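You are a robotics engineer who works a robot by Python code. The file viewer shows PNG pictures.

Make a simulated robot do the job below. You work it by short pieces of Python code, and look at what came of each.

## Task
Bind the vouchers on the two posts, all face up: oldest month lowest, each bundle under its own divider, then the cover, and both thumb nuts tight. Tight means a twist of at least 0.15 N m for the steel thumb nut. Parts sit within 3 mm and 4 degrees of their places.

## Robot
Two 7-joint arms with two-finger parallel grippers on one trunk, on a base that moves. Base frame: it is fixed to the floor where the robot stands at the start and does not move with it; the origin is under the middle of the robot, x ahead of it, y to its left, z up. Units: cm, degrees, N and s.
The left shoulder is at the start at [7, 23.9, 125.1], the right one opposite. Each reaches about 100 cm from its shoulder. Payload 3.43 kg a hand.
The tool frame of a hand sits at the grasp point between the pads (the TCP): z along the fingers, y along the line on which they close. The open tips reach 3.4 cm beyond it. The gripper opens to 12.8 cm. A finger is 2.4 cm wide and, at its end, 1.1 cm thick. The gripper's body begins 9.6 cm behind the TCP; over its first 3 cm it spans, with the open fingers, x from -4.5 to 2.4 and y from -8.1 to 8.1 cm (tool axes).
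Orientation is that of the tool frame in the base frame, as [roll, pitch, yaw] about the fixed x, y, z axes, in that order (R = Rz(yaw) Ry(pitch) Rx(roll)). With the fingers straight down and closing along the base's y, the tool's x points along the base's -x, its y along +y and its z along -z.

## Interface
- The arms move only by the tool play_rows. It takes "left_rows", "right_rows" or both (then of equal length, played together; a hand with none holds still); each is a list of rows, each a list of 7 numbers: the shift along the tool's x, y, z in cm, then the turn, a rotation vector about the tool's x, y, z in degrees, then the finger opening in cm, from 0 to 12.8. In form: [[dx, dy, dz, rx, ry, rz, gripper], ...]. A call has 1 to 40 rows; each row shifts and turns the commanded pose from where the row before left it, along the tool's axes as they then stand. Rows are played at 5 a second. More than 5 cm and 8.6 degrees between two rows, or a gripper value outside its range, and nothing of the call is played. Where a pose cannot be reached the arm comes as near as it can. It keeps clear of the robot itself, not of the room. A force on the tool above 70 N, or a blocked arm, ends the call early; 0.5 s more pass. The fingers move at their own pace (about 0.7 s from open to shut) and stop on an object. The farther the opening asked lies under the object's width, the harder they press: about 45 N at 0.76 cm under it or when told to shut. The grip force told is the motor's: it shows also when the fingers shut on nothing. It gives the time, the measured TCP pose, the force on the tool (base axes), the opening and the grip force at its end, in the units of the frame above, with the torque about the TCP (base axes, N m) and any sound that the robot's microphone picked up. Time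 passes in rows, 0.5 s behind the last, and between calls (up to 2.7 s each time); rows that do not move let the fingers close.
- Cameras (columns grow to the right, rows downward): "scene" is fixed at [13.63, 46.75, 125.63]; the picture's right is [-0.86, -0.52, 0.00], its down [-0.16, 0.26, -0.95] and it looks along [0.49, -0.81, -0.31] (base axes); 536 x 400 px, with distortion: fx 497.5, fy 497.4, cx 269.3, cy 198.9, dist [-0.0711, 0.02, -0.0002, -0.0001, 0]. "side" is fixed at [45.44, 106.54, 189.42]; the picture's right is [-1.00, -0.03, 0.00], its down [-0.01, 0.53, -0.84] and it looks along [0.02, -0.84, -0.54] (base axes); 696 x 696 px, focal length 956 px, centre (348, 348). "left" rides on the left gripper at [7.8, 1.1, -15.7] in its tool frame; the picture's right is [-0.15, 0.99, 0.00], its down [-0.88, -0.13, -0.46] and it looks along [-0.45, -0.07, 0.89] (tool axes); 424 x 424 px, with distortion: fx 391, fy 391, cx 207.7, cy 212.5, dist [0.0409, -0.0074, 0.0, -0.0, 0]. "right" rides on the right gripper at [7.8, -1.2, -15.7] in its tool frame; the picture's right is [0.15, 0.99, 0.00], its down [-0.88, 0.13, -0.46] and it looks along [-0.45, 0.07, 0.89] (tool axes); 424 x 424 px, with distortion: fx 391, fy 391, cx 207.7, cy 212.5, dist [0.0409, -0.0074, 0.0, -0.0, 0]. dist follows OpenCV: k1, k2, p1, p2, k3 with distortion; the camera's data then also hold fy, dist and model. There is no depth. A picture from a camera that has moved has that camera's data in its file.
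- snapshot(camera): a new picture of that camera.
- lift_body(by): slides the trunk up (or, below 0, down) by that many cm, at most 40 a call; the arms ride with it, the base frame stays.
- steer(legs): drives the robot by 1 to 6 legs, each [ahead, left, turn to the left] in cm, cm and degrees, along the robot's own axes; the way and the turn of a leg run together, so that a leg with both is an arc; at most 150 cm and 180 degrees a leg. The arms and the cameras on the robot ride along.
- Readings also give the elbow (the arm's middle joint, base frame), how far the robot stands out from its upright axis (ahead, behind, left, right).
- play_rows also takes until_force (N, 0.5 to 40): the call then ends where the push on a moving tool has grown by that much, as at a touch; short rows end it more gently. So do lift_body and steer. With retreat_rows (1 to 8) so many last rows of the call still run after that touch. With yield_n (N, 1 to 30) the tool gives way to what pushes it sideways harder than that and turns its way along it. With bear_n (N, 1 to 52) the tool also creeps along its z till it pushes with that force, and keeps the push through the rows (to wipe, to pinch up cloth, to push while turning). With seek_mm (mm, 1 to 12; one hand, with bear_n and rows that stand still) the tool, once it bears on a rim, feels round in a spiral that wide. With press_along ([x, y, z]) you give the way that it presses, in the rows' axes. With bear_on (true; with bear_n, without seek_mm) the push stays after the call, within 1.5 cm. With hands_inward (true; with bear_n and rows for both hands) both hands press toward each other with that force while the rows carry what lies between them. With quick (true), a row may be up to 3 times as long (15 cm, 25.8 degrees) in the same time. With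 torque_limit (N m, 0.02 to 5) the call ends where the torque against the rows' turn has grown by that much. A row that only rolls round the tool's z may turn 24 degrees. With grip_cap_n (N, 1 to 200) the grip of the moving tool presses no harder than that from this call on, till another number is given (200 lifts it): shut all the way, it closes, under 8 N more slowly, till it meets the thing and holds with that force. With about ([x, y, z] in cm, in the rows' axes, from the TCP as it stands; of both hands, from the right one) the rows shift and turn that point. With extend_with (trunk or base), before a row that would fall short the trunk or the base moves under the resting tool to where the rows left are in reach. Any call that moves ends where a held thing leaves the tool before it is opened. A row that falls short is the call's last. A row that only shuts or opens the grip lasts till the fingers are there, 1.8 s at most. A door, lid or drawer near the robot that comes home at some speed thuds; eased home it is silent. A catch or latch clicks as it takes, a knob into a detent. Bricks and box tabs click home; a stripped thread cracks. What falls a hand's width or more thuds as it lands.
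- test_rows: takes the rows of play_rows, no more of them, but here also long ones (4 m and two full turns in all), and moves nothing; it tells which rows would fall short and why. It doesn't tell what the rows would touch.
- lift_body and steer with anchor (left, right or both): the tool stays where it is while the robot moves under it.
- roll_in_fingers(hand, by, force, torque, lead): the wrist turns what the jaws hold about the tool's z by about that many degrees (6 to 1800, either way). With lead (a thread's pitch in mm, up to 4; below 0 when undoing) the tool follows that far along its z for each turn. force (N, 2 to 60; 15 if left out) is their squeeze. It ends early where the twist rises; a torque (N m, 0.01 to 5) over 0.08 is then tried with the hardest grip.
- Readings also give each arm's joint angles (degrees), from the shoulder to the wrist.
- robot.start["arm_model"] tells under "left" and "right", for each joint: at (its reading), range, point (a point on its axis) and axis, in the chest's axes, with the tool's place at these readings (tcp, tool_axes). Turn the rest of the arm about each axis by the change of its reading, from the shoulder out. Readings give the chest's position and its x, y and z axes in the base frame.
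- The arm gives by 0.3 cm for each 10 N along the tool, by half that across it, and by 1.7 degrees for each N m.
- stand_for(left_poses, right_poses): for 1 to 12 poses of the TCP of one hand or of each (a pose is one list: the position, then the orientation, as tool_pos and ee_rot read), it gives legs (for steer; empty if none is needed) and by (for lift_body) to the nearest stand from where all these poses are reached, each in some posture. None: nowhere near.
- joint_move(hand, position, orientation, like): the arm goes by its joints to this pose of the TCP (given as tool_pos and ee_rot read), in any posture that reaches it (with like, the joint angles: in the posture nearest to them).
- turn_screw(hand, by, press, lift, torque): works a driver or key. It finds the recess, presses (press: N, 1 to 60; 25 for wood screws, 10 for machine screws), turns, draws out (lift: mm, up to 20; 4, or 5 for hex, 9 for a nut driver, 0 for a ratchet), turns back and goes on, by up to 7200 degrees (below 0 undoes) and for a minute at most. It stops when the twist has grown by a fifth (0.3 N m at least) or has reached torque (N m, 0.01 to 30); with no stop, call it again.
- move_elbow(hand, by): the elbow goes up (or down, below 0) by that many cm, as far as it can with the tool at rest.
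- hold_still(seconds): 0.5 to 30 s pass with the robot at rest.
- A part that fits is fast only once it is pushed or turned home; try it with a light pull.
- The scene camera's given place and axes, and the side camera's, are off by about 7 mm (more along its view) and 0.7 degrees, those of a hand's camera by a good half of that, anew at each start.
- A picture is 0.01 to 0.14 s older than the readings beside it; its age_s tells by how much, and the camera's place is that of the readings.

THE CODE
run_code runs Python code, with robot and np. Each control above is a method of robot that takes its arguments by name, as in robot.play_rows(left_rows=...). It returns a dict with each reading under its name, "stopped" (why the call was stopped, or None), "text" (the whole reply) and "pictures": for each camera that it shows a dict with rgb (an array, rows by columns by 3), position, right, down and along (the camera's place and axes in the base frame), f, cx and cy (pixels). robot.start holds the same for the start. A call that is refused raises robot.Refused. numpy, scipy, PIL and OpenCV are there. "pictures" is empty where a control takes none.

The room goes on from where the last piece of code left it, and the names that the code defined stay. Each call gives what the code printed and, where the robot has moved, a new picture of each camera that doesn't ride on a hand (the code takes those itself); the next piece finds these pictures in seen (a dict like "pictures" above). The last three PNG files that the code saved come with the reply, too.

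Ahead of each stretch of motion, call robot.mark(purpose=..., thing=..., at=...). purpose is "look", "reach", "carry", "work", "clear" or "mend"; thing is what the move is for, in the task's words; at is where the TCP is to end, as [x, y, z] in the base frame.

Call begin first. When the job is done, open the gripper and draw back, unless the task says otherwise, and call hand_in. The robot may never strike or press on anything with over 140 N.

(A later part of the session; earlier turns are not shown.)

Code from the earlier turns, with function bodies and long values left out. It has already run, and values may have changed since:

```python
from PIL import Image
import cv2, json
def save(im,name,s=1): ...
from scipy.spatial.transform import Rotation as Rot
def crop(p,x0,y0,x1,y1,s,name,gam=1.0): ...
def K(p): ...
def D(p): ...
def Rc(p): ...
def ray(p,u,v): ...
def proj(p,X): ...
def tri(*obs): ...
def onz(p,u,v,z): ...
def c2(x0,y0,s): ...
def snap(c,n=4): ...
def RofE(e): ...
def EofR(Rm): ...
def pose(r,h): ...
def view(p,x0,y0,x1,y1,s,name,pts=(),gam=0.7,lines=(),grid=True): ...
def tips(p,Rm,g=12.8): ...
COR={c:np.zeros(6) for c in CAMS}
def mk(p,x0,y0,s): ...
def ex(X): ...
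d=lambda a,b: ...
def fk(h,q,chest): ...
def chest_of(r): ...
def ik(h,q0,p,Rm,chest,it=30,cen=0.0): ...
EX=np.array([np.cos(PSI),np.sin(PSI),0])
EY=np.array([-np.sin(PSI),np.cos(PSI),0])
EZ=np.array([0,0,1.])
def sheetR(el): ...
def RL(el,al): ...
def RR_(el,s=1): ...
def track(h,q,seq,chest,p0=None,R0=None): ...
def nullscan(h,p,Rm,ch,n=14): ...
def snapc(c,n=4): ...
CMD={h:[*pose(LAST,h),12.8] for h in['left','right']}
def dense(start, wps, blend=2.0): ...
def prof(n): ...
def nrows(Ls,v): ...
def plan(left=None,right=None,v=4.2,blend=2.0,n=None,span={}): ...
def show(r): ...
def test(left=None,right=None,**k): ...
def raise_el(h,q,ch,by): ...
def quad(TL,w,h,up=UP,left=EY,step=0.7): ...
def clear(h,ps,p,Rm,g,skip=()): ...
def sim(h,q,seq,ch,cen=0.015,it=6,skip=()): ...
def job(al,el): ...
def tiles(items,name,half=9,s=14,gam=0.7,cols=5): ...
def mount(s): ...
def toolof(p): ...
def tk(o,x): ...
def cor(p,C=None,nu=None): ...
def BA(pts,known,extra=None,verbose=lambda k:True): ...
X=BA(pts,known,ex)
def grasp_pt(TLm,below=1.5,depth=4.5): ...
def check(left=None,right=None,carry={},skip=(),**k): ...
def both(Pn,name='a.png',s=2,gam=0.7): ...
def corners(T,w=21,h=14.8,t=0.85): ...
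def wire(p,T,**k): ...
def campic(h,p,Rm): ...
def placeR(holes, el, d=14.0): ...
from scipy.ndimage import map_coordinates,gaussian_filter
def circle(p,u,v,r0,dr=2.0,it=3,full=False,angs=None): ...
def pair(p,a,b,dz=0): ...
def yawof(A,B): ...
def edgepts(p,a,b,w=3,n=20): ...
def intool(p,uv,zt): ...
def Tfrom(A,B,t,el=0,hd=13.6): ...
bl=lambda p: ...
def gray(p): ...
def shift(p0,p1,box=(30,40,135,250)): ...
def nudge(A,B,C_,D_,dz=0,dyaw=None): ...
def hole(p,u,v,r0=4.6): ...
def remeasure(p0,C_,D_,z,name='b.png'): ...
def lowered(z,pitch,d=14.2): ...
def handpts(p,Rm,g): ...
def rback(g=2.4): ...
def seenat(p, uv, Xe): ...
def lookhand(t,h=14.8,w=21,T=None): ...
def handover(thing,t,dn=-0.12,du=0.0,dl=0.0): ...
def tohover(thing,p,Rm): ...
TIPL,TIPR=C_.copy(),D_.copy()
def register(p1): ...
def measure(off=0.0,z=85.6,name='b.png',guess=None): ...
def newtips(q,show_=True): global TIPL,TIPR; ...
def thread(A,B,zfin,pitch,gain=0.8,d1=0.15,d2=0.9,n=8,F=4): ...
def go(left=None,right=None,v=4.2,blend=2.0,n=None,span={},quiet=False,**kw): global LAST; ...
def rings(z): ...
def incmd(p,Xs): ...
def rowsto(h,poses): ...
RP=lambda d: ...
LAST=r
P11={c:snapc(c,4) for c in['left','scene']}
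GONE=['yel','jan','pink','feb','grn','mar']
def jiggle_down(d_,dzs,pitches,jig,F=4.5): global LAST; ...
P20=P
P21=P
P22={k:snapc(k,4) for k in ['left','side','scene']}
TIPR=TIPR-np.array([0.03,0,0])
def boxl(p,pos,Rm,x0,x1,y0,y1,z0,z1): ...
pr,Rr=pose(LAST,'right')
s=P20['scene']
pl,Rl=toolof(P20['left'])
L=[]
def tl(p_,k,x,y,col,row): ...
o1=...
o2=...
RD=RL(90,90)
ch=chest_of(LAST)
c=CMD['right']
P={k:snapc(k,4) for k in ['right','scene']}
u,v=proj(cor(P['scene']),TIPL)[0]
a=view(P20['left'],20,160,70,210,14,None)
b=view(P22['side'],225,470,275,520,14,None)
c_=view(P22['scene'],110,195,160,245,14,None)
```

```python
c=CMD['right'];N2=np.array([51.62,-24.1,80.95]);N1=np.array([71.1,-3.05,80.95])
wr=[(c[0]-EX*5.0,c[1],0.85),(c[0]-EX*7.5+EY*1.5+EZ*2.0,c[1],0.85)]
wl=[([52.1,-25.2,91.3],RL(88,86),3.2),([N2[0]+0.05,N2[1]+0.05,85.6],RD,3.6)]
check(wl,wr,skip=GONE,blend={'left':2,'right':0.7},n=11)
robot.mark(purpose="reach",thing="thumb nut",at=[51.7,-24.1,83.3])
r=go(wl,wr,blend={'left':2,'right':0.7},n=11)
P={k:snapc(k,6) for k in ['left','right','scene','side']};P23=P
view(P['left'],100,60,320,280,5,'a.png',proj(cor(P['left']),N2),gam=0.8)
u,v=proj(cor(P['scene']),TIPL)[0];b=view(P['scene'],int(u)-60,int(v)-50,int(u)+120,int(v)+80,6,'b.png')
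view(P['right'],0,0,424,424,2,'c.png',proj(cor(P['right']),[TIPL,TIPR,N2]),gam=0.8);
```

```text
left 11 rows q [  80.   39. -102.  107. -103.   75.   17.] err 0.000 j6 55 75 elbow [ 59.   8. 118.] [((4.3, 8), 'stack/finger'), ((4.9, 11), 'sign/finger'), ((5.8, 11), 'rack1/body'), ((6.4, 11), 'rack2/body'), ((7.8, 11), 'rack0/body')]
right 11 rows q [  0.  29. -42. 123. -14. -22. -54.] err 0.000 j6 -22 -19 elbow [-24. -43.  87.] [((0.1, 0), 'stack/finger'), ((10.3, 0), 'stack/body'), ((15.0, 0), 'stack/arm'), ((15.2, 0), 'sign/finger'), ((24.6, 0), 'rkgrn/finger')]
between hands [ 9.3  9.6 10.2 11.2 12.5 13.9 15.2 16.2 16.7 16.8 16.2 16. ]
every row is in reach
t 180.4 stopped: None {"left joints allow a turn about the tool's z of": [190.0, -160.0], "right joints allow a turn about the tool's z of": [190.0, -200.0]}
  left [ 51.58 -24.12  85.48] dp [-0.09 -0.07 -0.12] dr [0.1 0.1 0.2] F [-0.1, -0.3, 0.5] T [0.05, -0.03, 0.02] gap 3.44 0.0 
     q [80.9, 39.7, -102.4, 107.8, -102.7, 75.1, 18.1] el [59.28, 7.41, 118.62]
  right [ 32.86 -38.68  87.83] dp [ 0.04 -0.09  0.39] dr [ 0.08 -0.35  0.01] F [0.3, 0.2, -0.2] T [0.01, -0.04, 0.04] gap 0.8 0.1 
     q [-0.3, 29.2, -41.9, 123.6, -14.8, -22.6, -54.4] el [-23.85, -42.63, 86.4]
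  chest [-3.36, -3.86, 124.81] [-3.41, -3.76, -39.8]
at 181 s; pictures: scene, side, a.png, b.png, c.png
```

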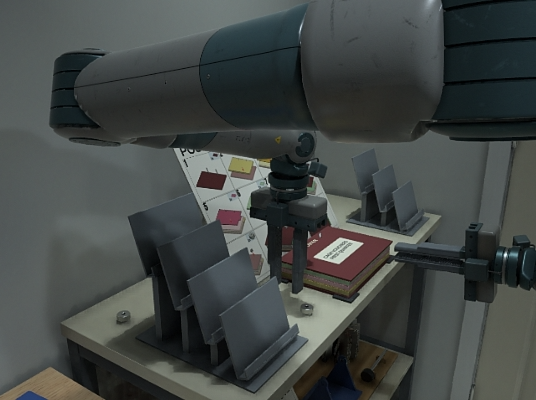

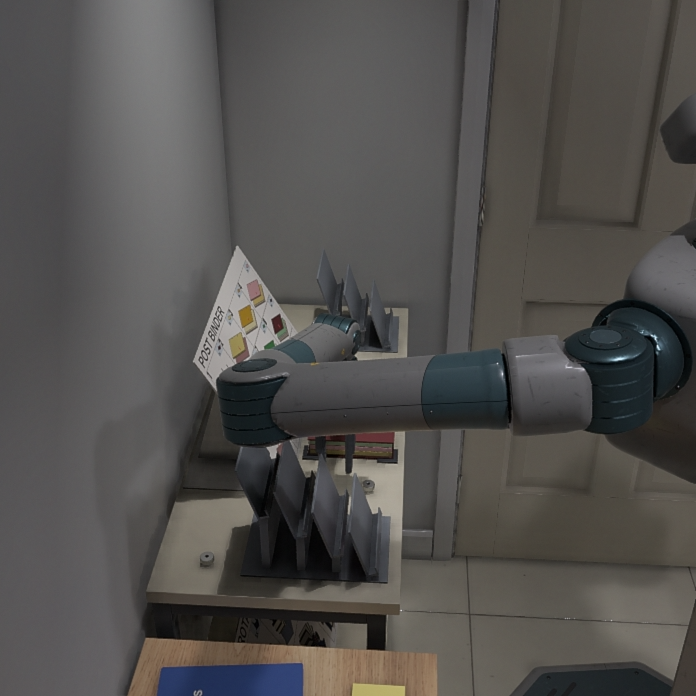

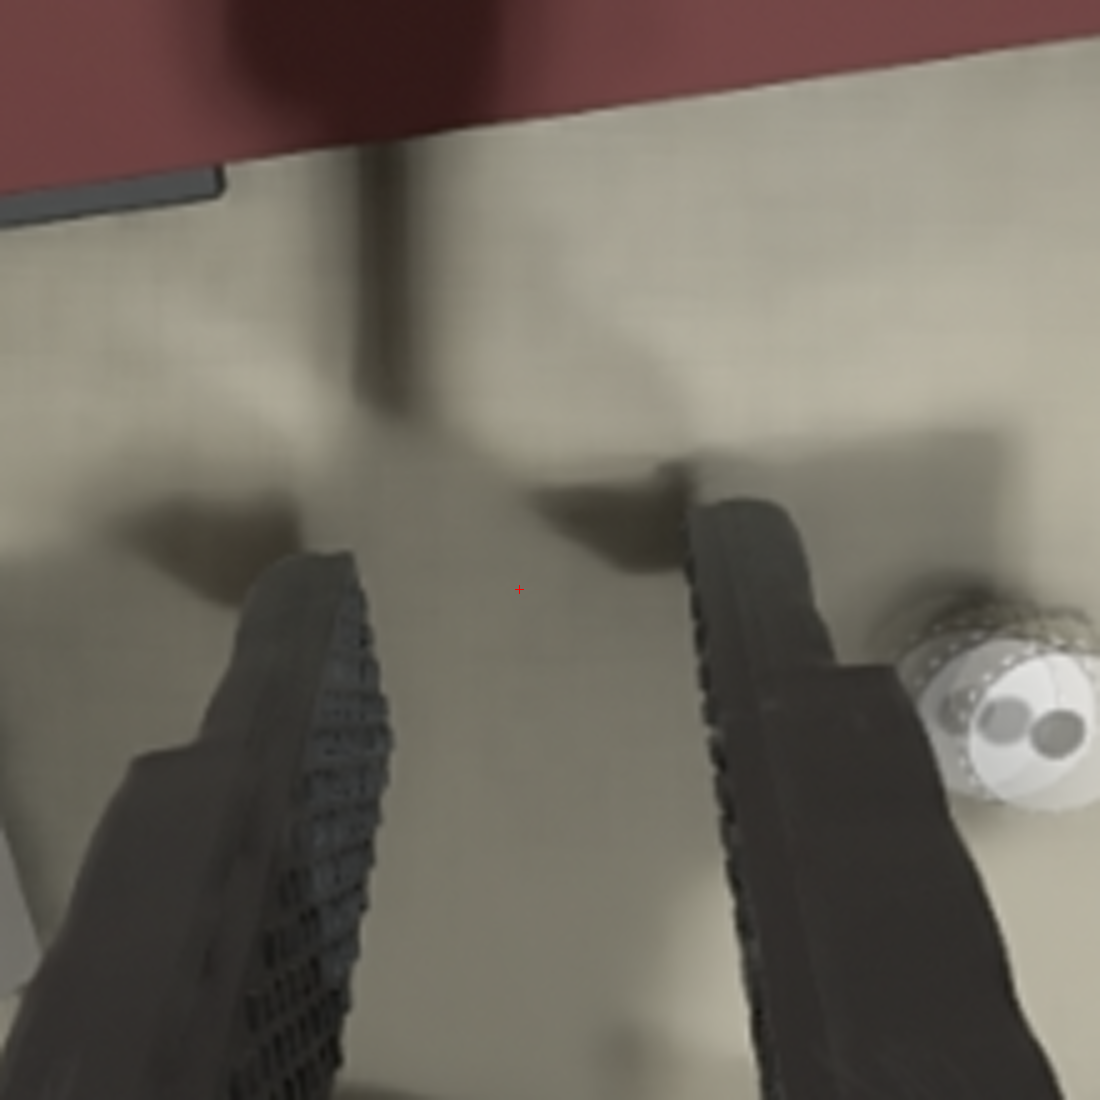

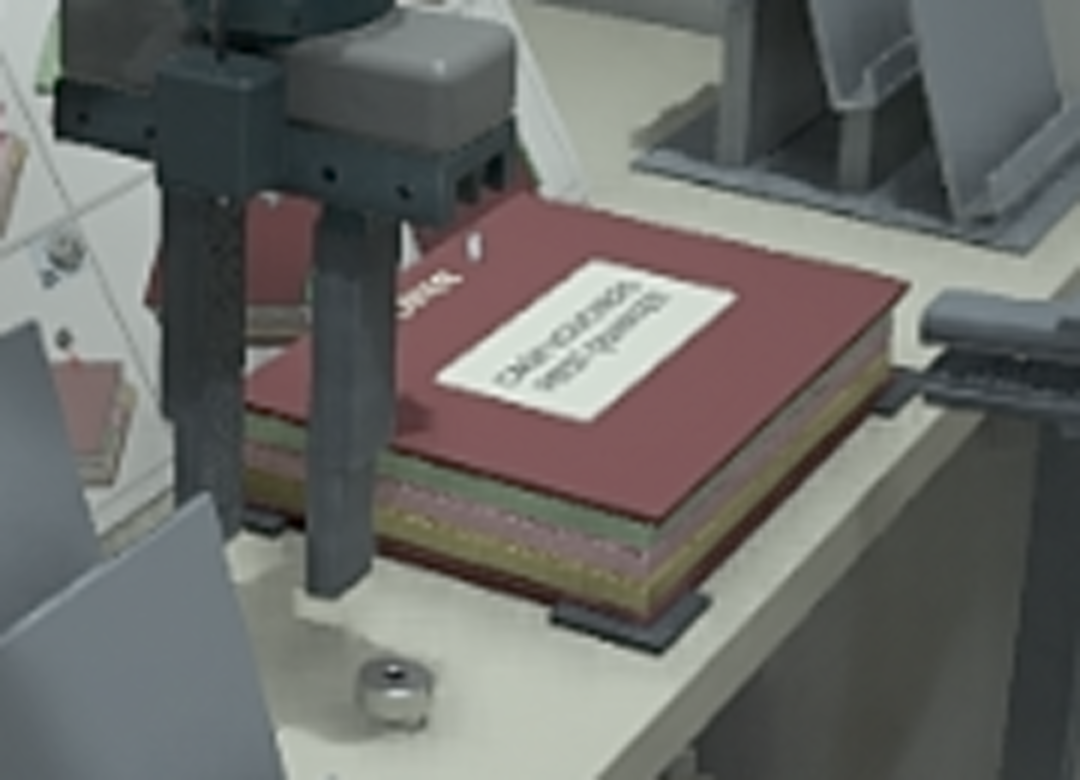

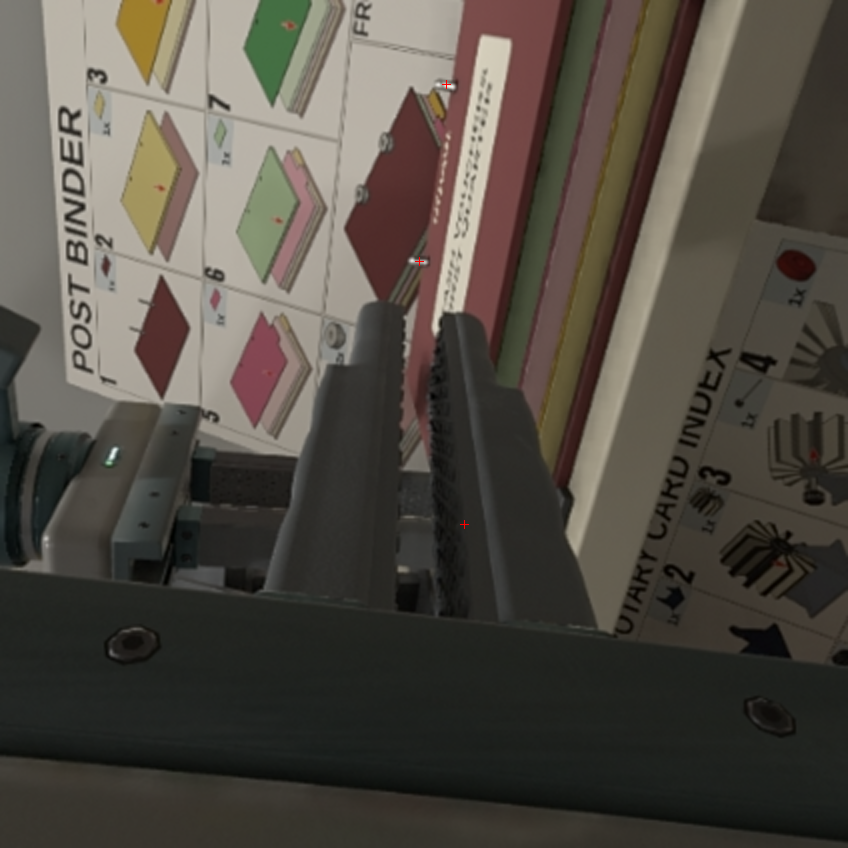

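```python
S=[snapc('left',1) for i in range(3)]
P={k:snapc(k,1) for k in ['scene','side']}
Image.fromarray(np.hstack([view(s,230,130,400,290,3,None) for s in S])).save('a.png')
view(S[-1],0,0,424,424,2,'b.png');print(r['text'])
```

```text
time_s: 180.4
left_tool_pos: [51.58, -24.12, 85.48]
left_ee_rot: [179.9, 0.1, -92.0]
left_ft_force: [-0.1, -0.3, 0.5]
left_torque: [0.05, -0.03, 0.02]
left_finger_gap: 3.44
left_gripper_force: 0.0
left_joint angles: [80.9, 39.7, -102.4, 107.8, -102.7, 75.1, 18.1]
left_elbow: [59.28, 7.41, 118.62]
right_tool_pos: [32.86, -38.68, 87.83]
right_ee_rot: [-96.5, 0.1, -92.4]
right_ft_force: [0.3, 0.2, -0.2]
right_torque: [0.01, -0.04, 0.04]
right_finger_gap: 0.8
right_gripper_force: 0.1
right_joint angles: [-0.3, 29.2, -41.9, 123.6, -14.8, -22.6, -54.4]
right_elbow: [-23.85, -42.63, 86.4]
left joints allow a turn about the tool's z of: [190.0, -160.0]
right joints allow a turn about the tool's z of: [190.0, -200.0]
trunk travel left (down, up): [-73.0, 21.0]
robot x, y, heading: [-3.41, -3.76, -39.8]
stands out: [62.2, 29.9, 56.5, 51.3]
chest position: [-3.36, -3.86, 124.81]
chest axes: [[0.7691, -0.6391, -0.0031], [0.6391, 0.7691, -0.0003], [0.0026, -0.0018, 1.0]]
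at 181 s; pictures: a.png, b.png
```

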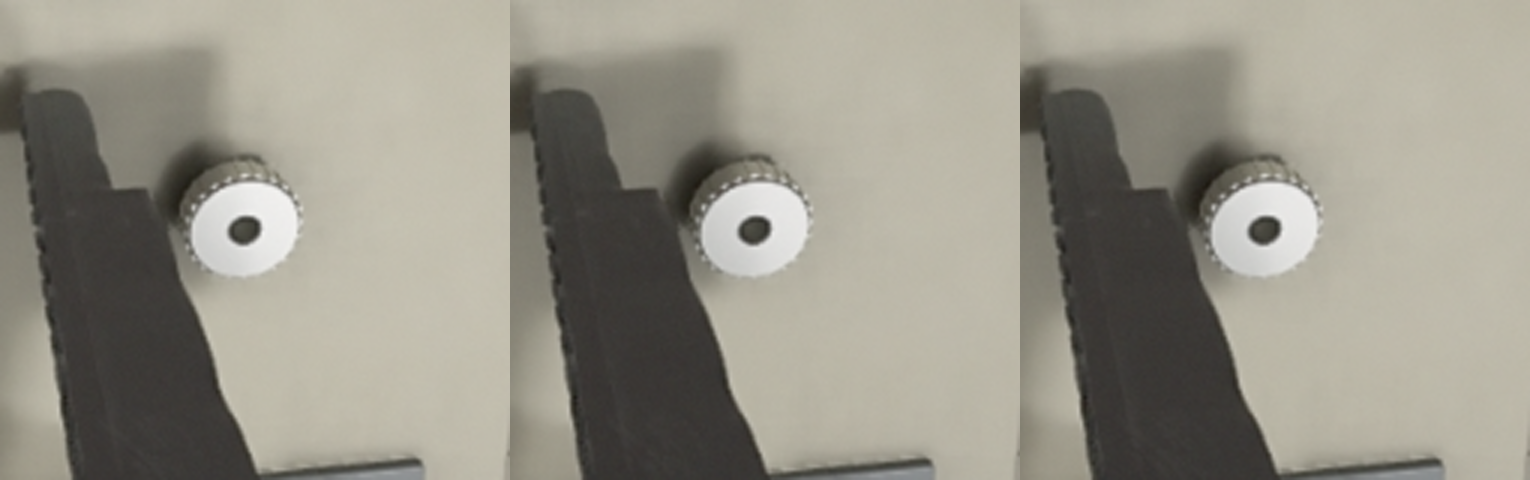

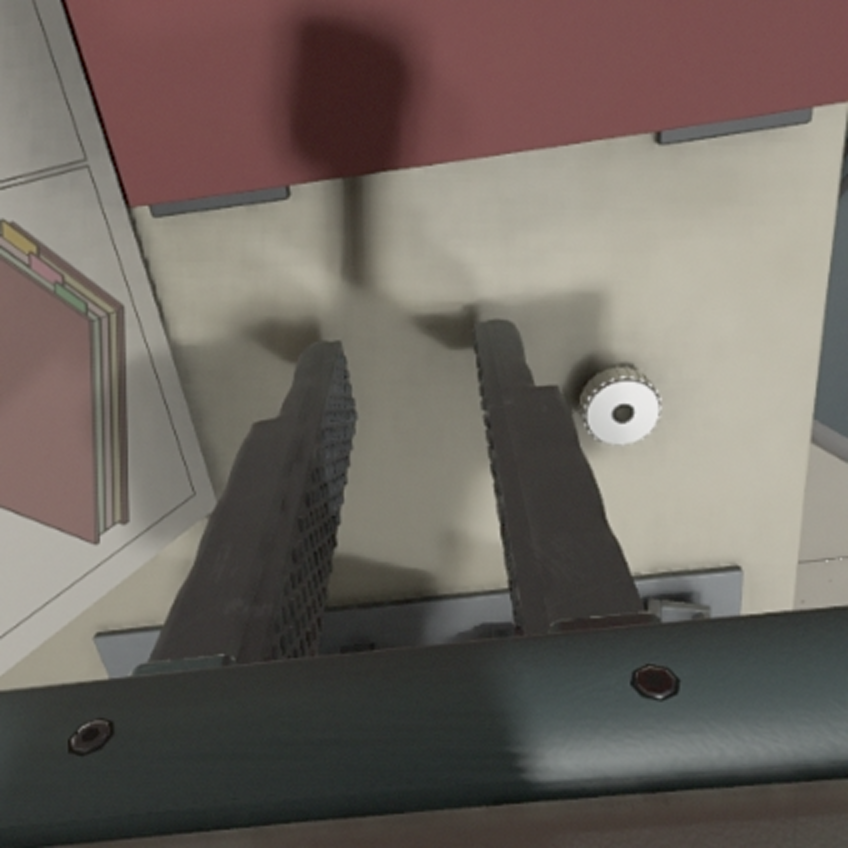

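```python
pL=snapc('left',6)
def nutc(p,u,v,r0=4.7):
    # centre of the dark bore
    g=gray(p);an=np.linspace(0,2*np.pi,32,endpoint=False)
    for it in range(4):
        rs=np.arange(2,9,0.05);E=[]
        for a in an:
            pr=map_coordinates(g,[v+rs*np.sin(a),u+rs*np.cos(a)],order=1);lo,hi=pr[:10].mean(),pr[-20:].mean();i=np.argmax(pr>(lo+hi)/2);E.append([u+rs[i]*np.cos(a),v+rs[i]*np.sin(a)])
        E=np.array(E);(u,v),ax,_=cv2.fitEllipse(E.astype(np.float32))
    return u,v,ax
u,v,ax=nutc(pL,311.3,206.2);print(u,v,ax)
Ps={k:snapc(k,4) for k in['side','scene']}
N2=onz(cor(pL),u,v,80.95);print(N2)
tiles([('L',(pL,u,v))]+[(k,(Ps[k],*proj(cor(Ps[k]),n)[0])) for n in(N2,N1) for k in Ps],'b.png',22,7,0.8,5)
pr,Rr=toolof(pL);g_=3.44
L=[proj(cor(pL),pr+np.array([[1.2,s*g_/2,-8],[1.2,s*g_/2,3.4],[-1.2,s*g_/2,3.4],[-1.2,s*g_/2,-8]])@Rr.T) for s in(1,-1)]
L+=[proj(cor(pL),pr+np.array([[1.2,s*g_/2,3.4],[1.2,s*(g_/2+1.1),3.4],[1.2,s*(g_/2+1.1),-.9]])@Rr.T) for s in(1,-1)]
view(pL,130,140,280,260,7,'a.png',lines=L,gam=0.6);print(COR)
```

```text
311.082275390625 206.2840118408203 (9.503143310546875, 11.410173416137695)
[ 45.75 -21.21  80.95]
{'scene': array([ 0.75,  0.58, -0.58, -0.2 ,  0.12, -0.2 ]), 'side': array([-0.04, -0.13, -0.48,  0.03, -0.09,  0.16]), 'left': array([ 0.21, -0.41, -0.62, -0.47, -0.33, -0.42]), 'right': array([ 0.04,  0.23,  0.35,  0.01, -0.2 , -0.36])}
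at 181 s; pictures: b.png, a.png
```

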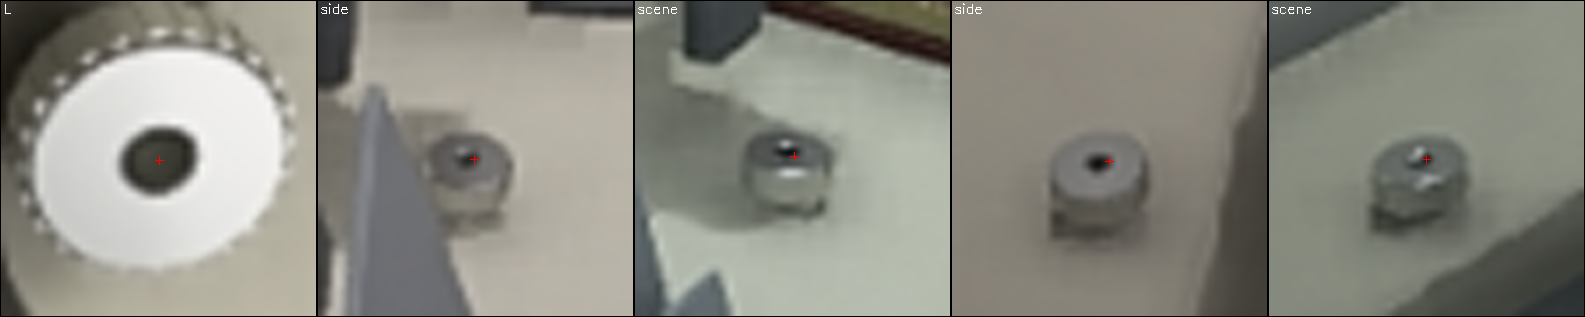

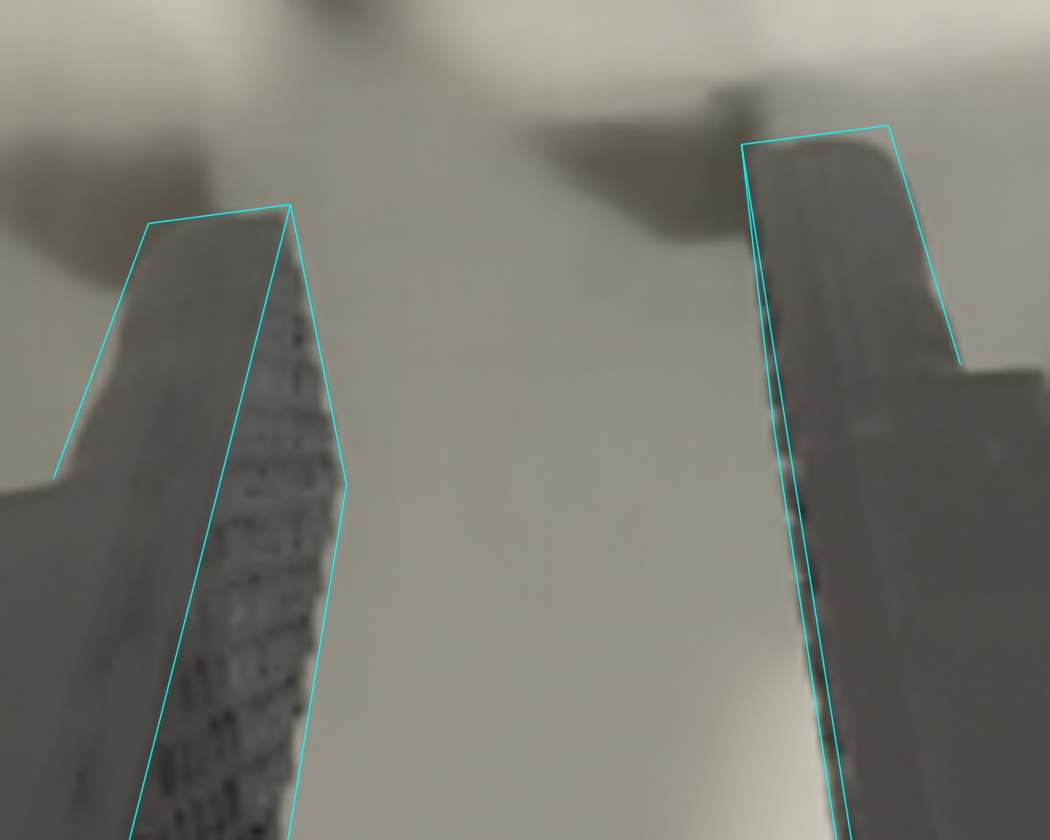

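```python
robot.mark(purpose="reach",thing="thumb nut",at=[45.8,-21.2,83.4])
r=go([([N2[0]+0.12,N2[1]+0.07,85.35],RD,3.6)],n=4)
pL2=snapc('left',1);pL2=snapc('left',4)
u0,v0=proj(cor(pL2),N2)[0]
view(pL2,130,110,280,260,6,'a.png',[(u0,v0)],gam=0.8)
u2,v2,ax=nutc(pL2,u0,v0);print(u2,v2,ax)
print(onz(cor(pL2),u2,v2,80.95),tri((cor(pL),u,v),(cor(pL2),u2,v2)),toolof(pL2)[0])
```

```text
t 181.9 stopped: None {"left joints allow a turn about the tool's z of": [210.0, -150.0]}
  left [ 45.51 -21.17  85.36] dp [-0.36 -0.03  0.01] dr [ 0.2  -0.11  0.3 ] F [0.8, 0.1, -0.4] T [0.01, 0.0, 0.03] gap 3.44 0.1 
     q [79.9, 40.7, -103.9, 119.1, -107.3, 76.2, 29.2] el [59.39, 8.4, 118.29]
  right [ 32.86 -38.69  87.82] dp [ 0.04 -0.1   0.38] dr [ 0.08 -0.45  0.01] F [-0.7, 0.4, 0.5] T [0.01, 0.01, 0.0] gap 0.8 0.1 
     q [-0.3, 29.2, -41.9, 123.5, -14.8, -22.5, -54.3] el [-23.85, -42.63, 86.4]
  chest [-3.38, -3.85, 124.81] [-3.41, -3.76, -39.8]
199.48638916015625 183.19482421875 (3.741604804992676, 5.839554786682129)
[ 45.98 -20.86  80.95] (array([ 45.87, -21.2 ,  81.3 ]), [0.19, 0.19]) [ 45.54 -21.08  85.28]
at 182 s; pictures: scene, side, a.png
```

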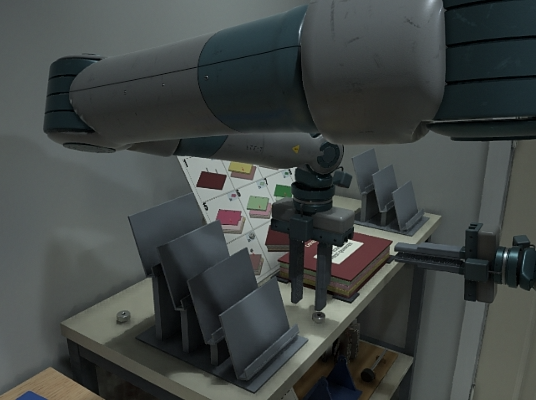

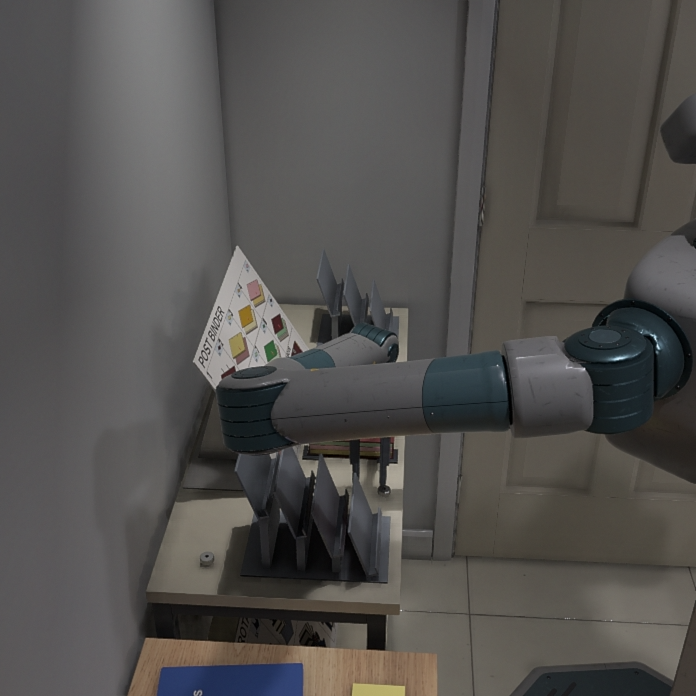

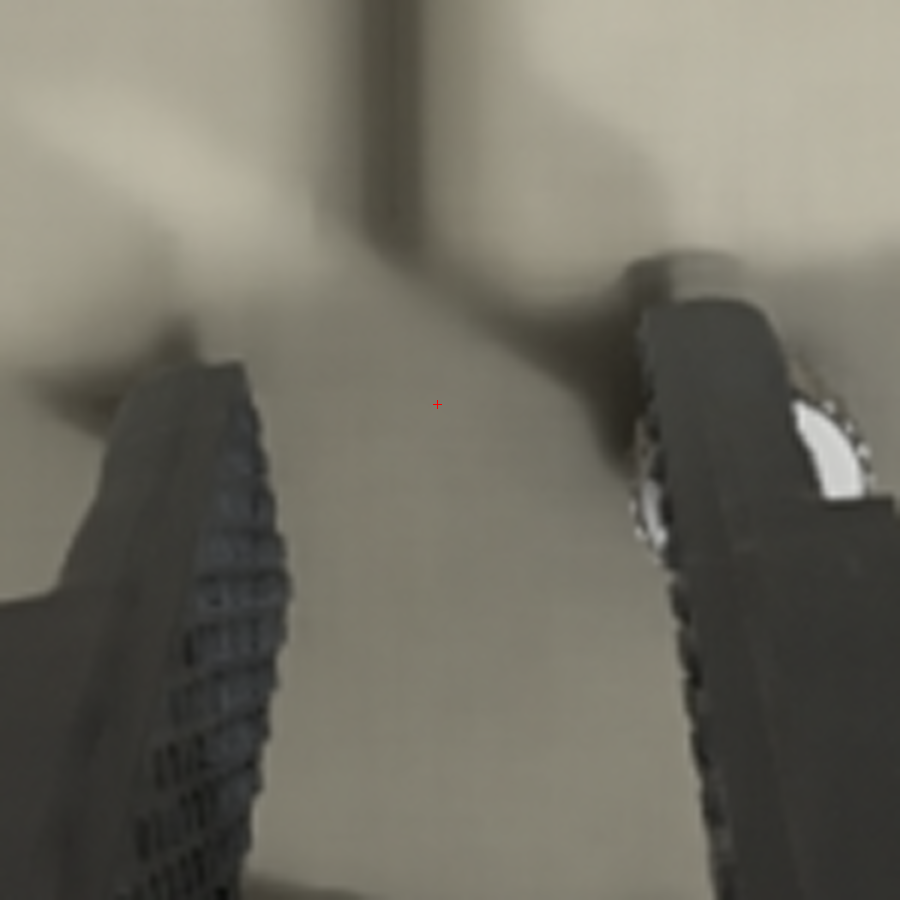

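```python
N2a=np.array([51.62,-24.1,80.95]);N2b=N2.copy()
pL3=snapc('left',6);Ps2={k:snapc(k,4) for k in['side','scene']}
N2c=onz(cor(pL3),254.9,192.4,80.95);print(N2c,N2b-N2a,N2c-N2b)
an=np.linspace(0,2*np.pi,50);ring=lambda p,c,r_,dz=0:proj(cor(p),c+np.array([r_*np.cos(an),r_*np.sin(an),dz+0*an]).T)
a=view(pL3,225,162,285,222,12,None,lines=[ring(pL3,N2c,0.93),ring(pL3,N2c,1.03,-0.08)]);a2=view(pL3,225,162,285,222,12,None)
b=view(pL,281,176,341,236,12,None,lines=[ring(pL,N2b,0.93),ring(pL,N2b,1.03,-0.08)])
Image.fromarray(np.hstack([a,b])).save('a.png')
tiles([(k,(Pq[k],*proj(cor(Pq[k]),n)[0])) for Pq,n in((Ps2,N2c),(Ps,N2b)) for k in Ps],'b.png',22,7,0.8,4)
print('table edge',onz(cor(pL),407,200,79.55),onz(cor(pL),399,280,79.55));print({k:v for k,v in pL3.items() if k!='rgb'})
```

```text
[ 42.96 -19.75  80.95] [-5.87  2.89  0.  ] [-2.79  1.46  0.  ]
table edge [ 39.7  -19.86  79.55] [ 39.9  -13.71  79.55]
{'position': array([ 44.12, -28.84, 100.98]), 'right': array([-0.98,  0.18,  0.  ]), 'down': array([0.16, 0.87, 0.46]), 'along': array([ 0.08,  0.45, -0.89]), 'f': 391.0, 'cx': 207.7, 'cy': 212.5, 'fy': 391.0, 'dist': array([ 0.04, -0.01,  0.  , -0.  ,  0.  ]), 'model': 'radial', 'age_s': 0.137, 'sd': np.float64(3.2495968663361676), 'rd': {'stopped': None, 'text': 'taken', 'taken': ''}, 'cam': 'left'}
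at 182 s; pictures: a.png, b.png
```

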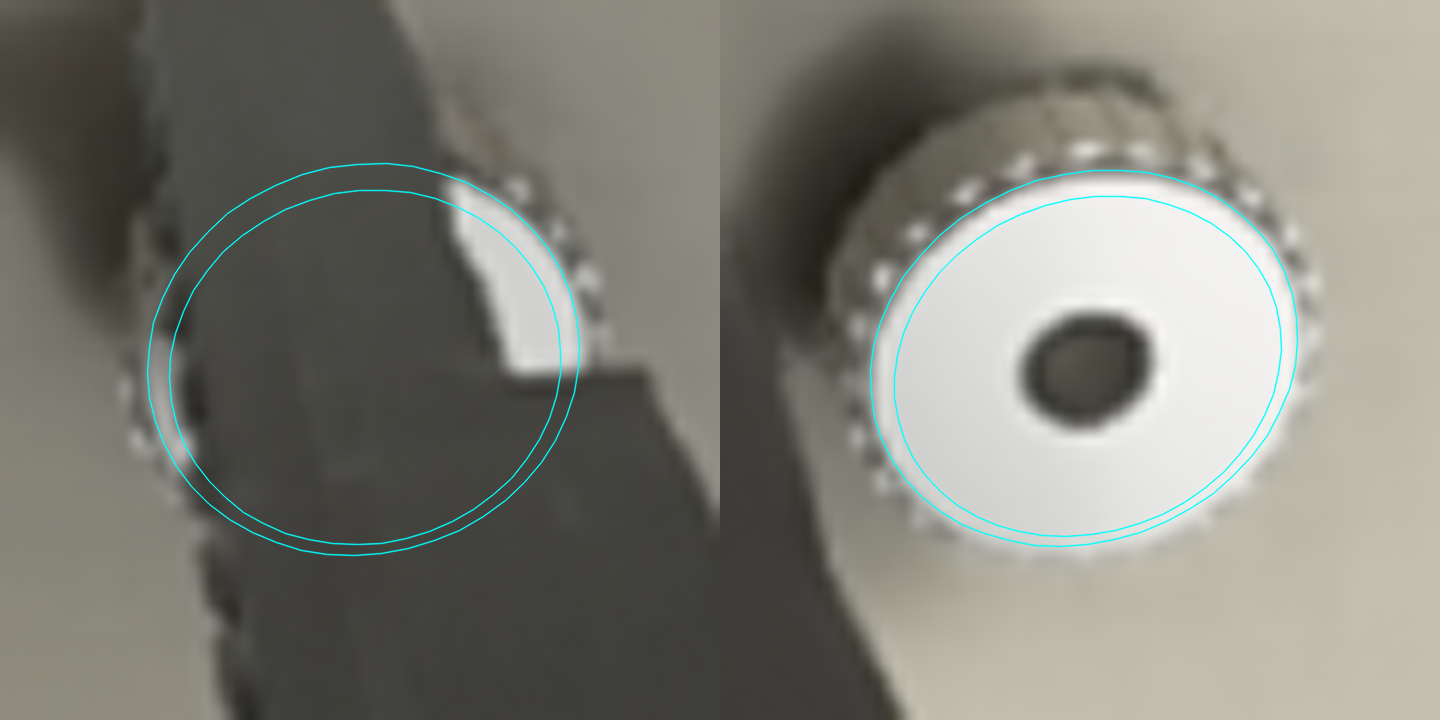

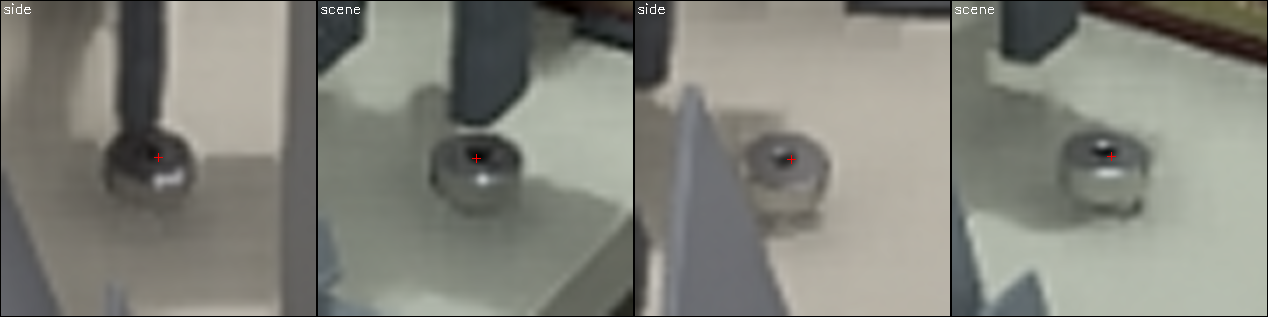

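```python
c=CMD['left'];d_=np.array([-2.58,1.33,0]);Rz=lambda a:RofE([0,0,a])
ps_=[(c[0]+d_*0.6,Rz(-8.4)@RD,7.5),(c[0]+d_*0.95-EZ*0.6,Rz(-16.8)@RD,7.5),(c[0]+d_-EZ*1.75,Rz(-25)@RD,7.5),(c[0]+d_-EZ*1.95,Rz(-25)@RD,7.0),(c[0]+d_-EZ*1.95,Rz(-25)@RD,4.5),(c[0]+d_-EZ*1.95,Rz(-25)@RD,1.4)]
rows=rowsto('left',ps_);print(robot.test_rows(left_rows=rows)['text'])
robot.mark(purpose="reach",thing="thumb nut",at=[43.0,-19.8,83.4])
r=robot.play_rows(left_rows=rows);LAST=r
if not r['stopped']: CMD['left']=list(ps_[-1])
show(r)
snapc('left',3);pG=snapc('left',6)
pr,Rr=toolof(pG);print(pr)
view(pG,130,110,280,260,6,'a.png',proj(cor(pG),pr+Rr@[0,0,2.45]),gam=0.8)
s=snapc('scene',4);u,v=proj(cor(s),N2c)[0];view(s,int(u)-40,int(v)-40,int(u)+40,int(v)+30,10,'b.png');
```

```text
every row is in reach
t 184.1 stopped: None {'left_mean force': [0.0, 1.43, 5.91], 'right_mean force': [0.1, -0.02, -0.08], "left joints allow a turn about the tool's z of": [190.0, -170.0]}
  left [ 43.13 -19.88  83.5 ] dp [-0.16 -0.07  0.1 ] dr [0.05 0.31 0.1 ] F [-1.9, 1.4, 6.0] T [0.03, 0.01, 0.0] gap 2.06 35.7 
     q [79.0, 40.2, -107.1, 121.9, -110.4, 74.4, 8.4] el [59.54, 8.15, 117.03]
  right [ 32.84 -38.67  87.83] dp [ 0.02 -0.08  0.39] dr [ 0.08 -0.45  0.01] F [0.4, -0.1, -0.5] T [0.02, 0.0, 0.01] gap 0.8 0.0 
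     q [-0.2, 29.2, -41.9, 123.5, -14.8, -22.5, -54.3] el [-23.85, -42.63, 86.4]
  chest [-3.46, -3.87, 124.89] [-3.41, -3.75, -39.8]
[ 43.14 -19.88  83.39]
at 184 s; pictures: scene, side, a.png, b.png
```

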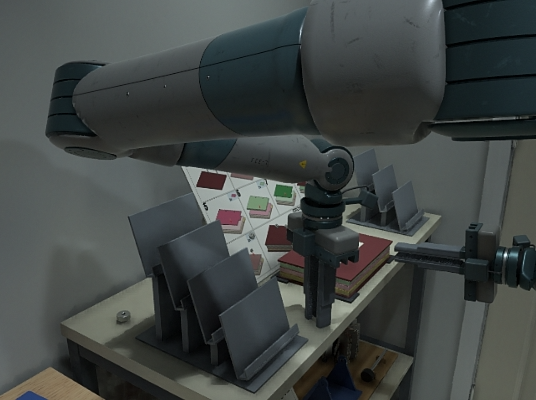

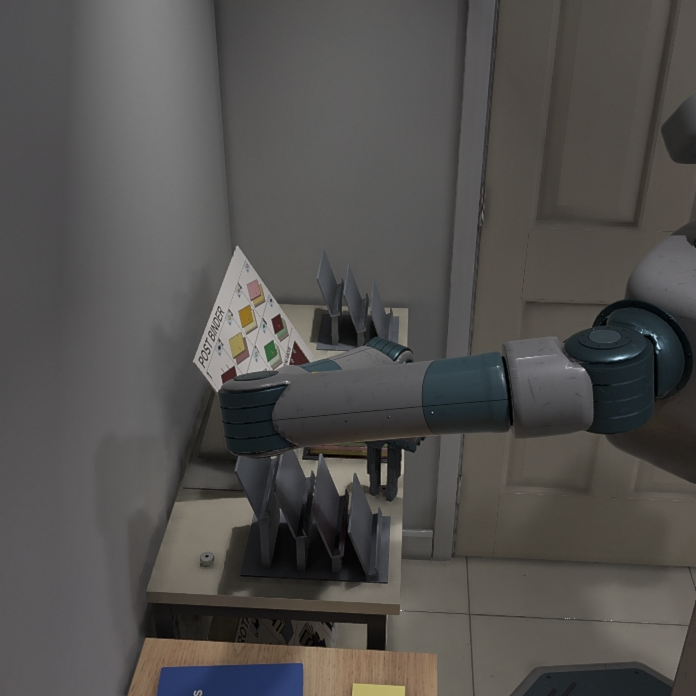

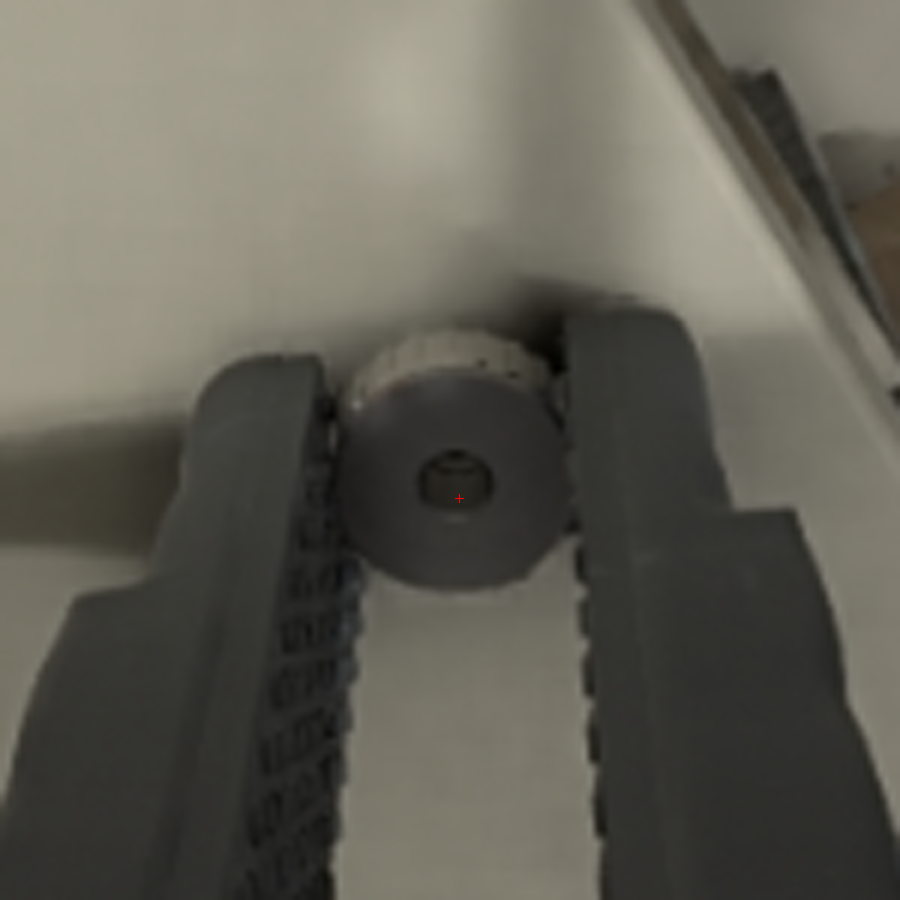

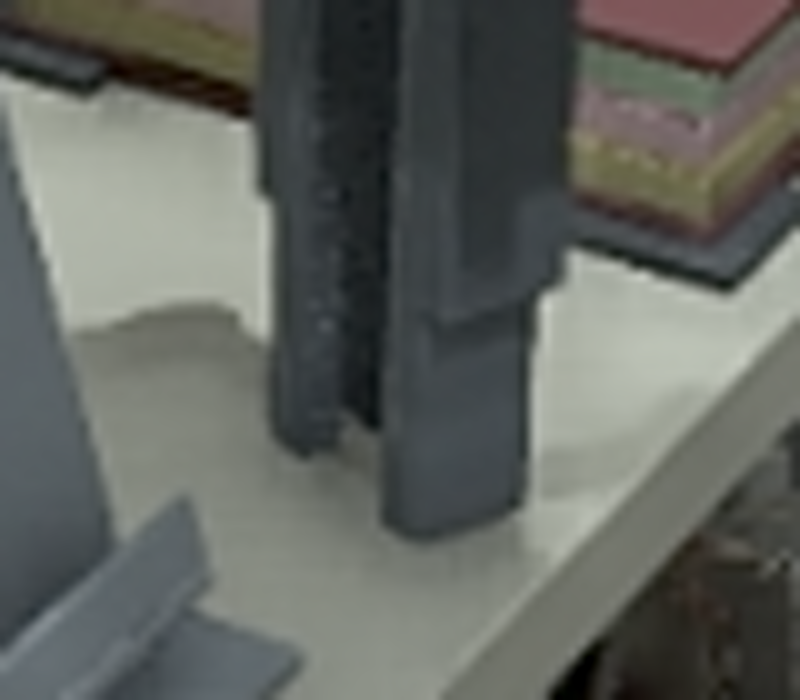

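```python
c=CMD['left'];H=TIPR+EY*1.6+[0.05,0.08,0];H[2]=89.85
wl=[(c[0]+[0.3,-0.6,5],c[1],1.4),([49.5,-33,92.0],Rz(-10)@RD,1.4),(H,RD,1.4)]
check(wl,skip=GONE,blend=2.5,v=3.8)
robot.mark(purpose="carry",thing="thumb nut",at=[54.8,-44.7,88.5])
r=go(wl,blend=2.5,v=3.8)
def nutlook(T_,k=3):
    snapc('left',k);P={k:snapc(k,8) for k in['left','right','scene']}
    pr,Rr=toolof(P['left']);print('tool',pr,np.degrees(Rot.from_matrix(Rr@CMD['left'][1].T).as_rotvec()))
    a=view(P['left'],150,120,260,230,8,None,proj(cor(P['left']),[pr+Rr@[0,0,2.55],T_]),gam=0.8)
    u,v=proj(cor(P['right']),T_)[0];x0=int(u)-45;y0=max(int(v)-30,0);print('right crop',x0,y0)
    b=view(P['right'],x0,y0,x0+66,y0+73,12,None,gam=0.8);b=np.vstack([b,np.zeros((4,b.shape[1],3),np.uint8)])
    Image.fromarray(a).save('a.png');Image.fromarray(b).save('b.png')
    u,v=proj(cor(P['scene']),T_)[0];view(P['scene'],int(u)-30,int(v)-30,int(u)+30,int(v)+25,12,'c.png')
    return P
P=nutlook(TIPR);P24=P
```

```text
left 11 rows q [ 84.  15. -98.  70. -92.  79.   3.] err 0.000 j6 74 79 elbow [ 55. -10. 120.] [((2.1, 9), 'stack/finger'), ((4.4, 0), 'rack0/body'), ((4.5, 11), 'sign/finger'), ((5.0, 0), 'rack0/finger'), ((6.1, 0), 'rack1/body')]
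every row is in reach
t 187.3 stopped: None {"left joints allow a turn about the tool's z of": [170.0, -170.0]}
  left [ 54.85 -43.27  89.7 ] dp [-0.06 -0.22 -0.15] dr [ 0. -0.  0.] F [-1.3, -0.2, -0.5] T [0.01, -0.02, 0.02] gap 2.06 35.0 
     q [84.0, 16.0, -98.0, 71.6, -92.6, 78.8, 3.8] el [54.93, -9.86, 120.21]
  right [ 32.91 -38.64  87.77] dp [ 0.09 -0.05  0.33] dr [ 0.08 -0.45  0.01] F [0.5, -1.1, 0.4] T [0.02, 0.0, -0.02] gap 0.8 0.0 
     q [-0.5, 29.1, -41.8, 123.4, -14.9, -22.2, -54.4] el [-24.09, -42.27, 86.52]
  chest [-3.32, -3.99, 125.08] [-3.41, -3.76, -39.8]
tool [ 54.81 -42.98  89.77] [ 0.05 -0.01  0.04]
right crop 175 13
at 187 s; pictures: scene, side, a.png, b.png, c.png
```

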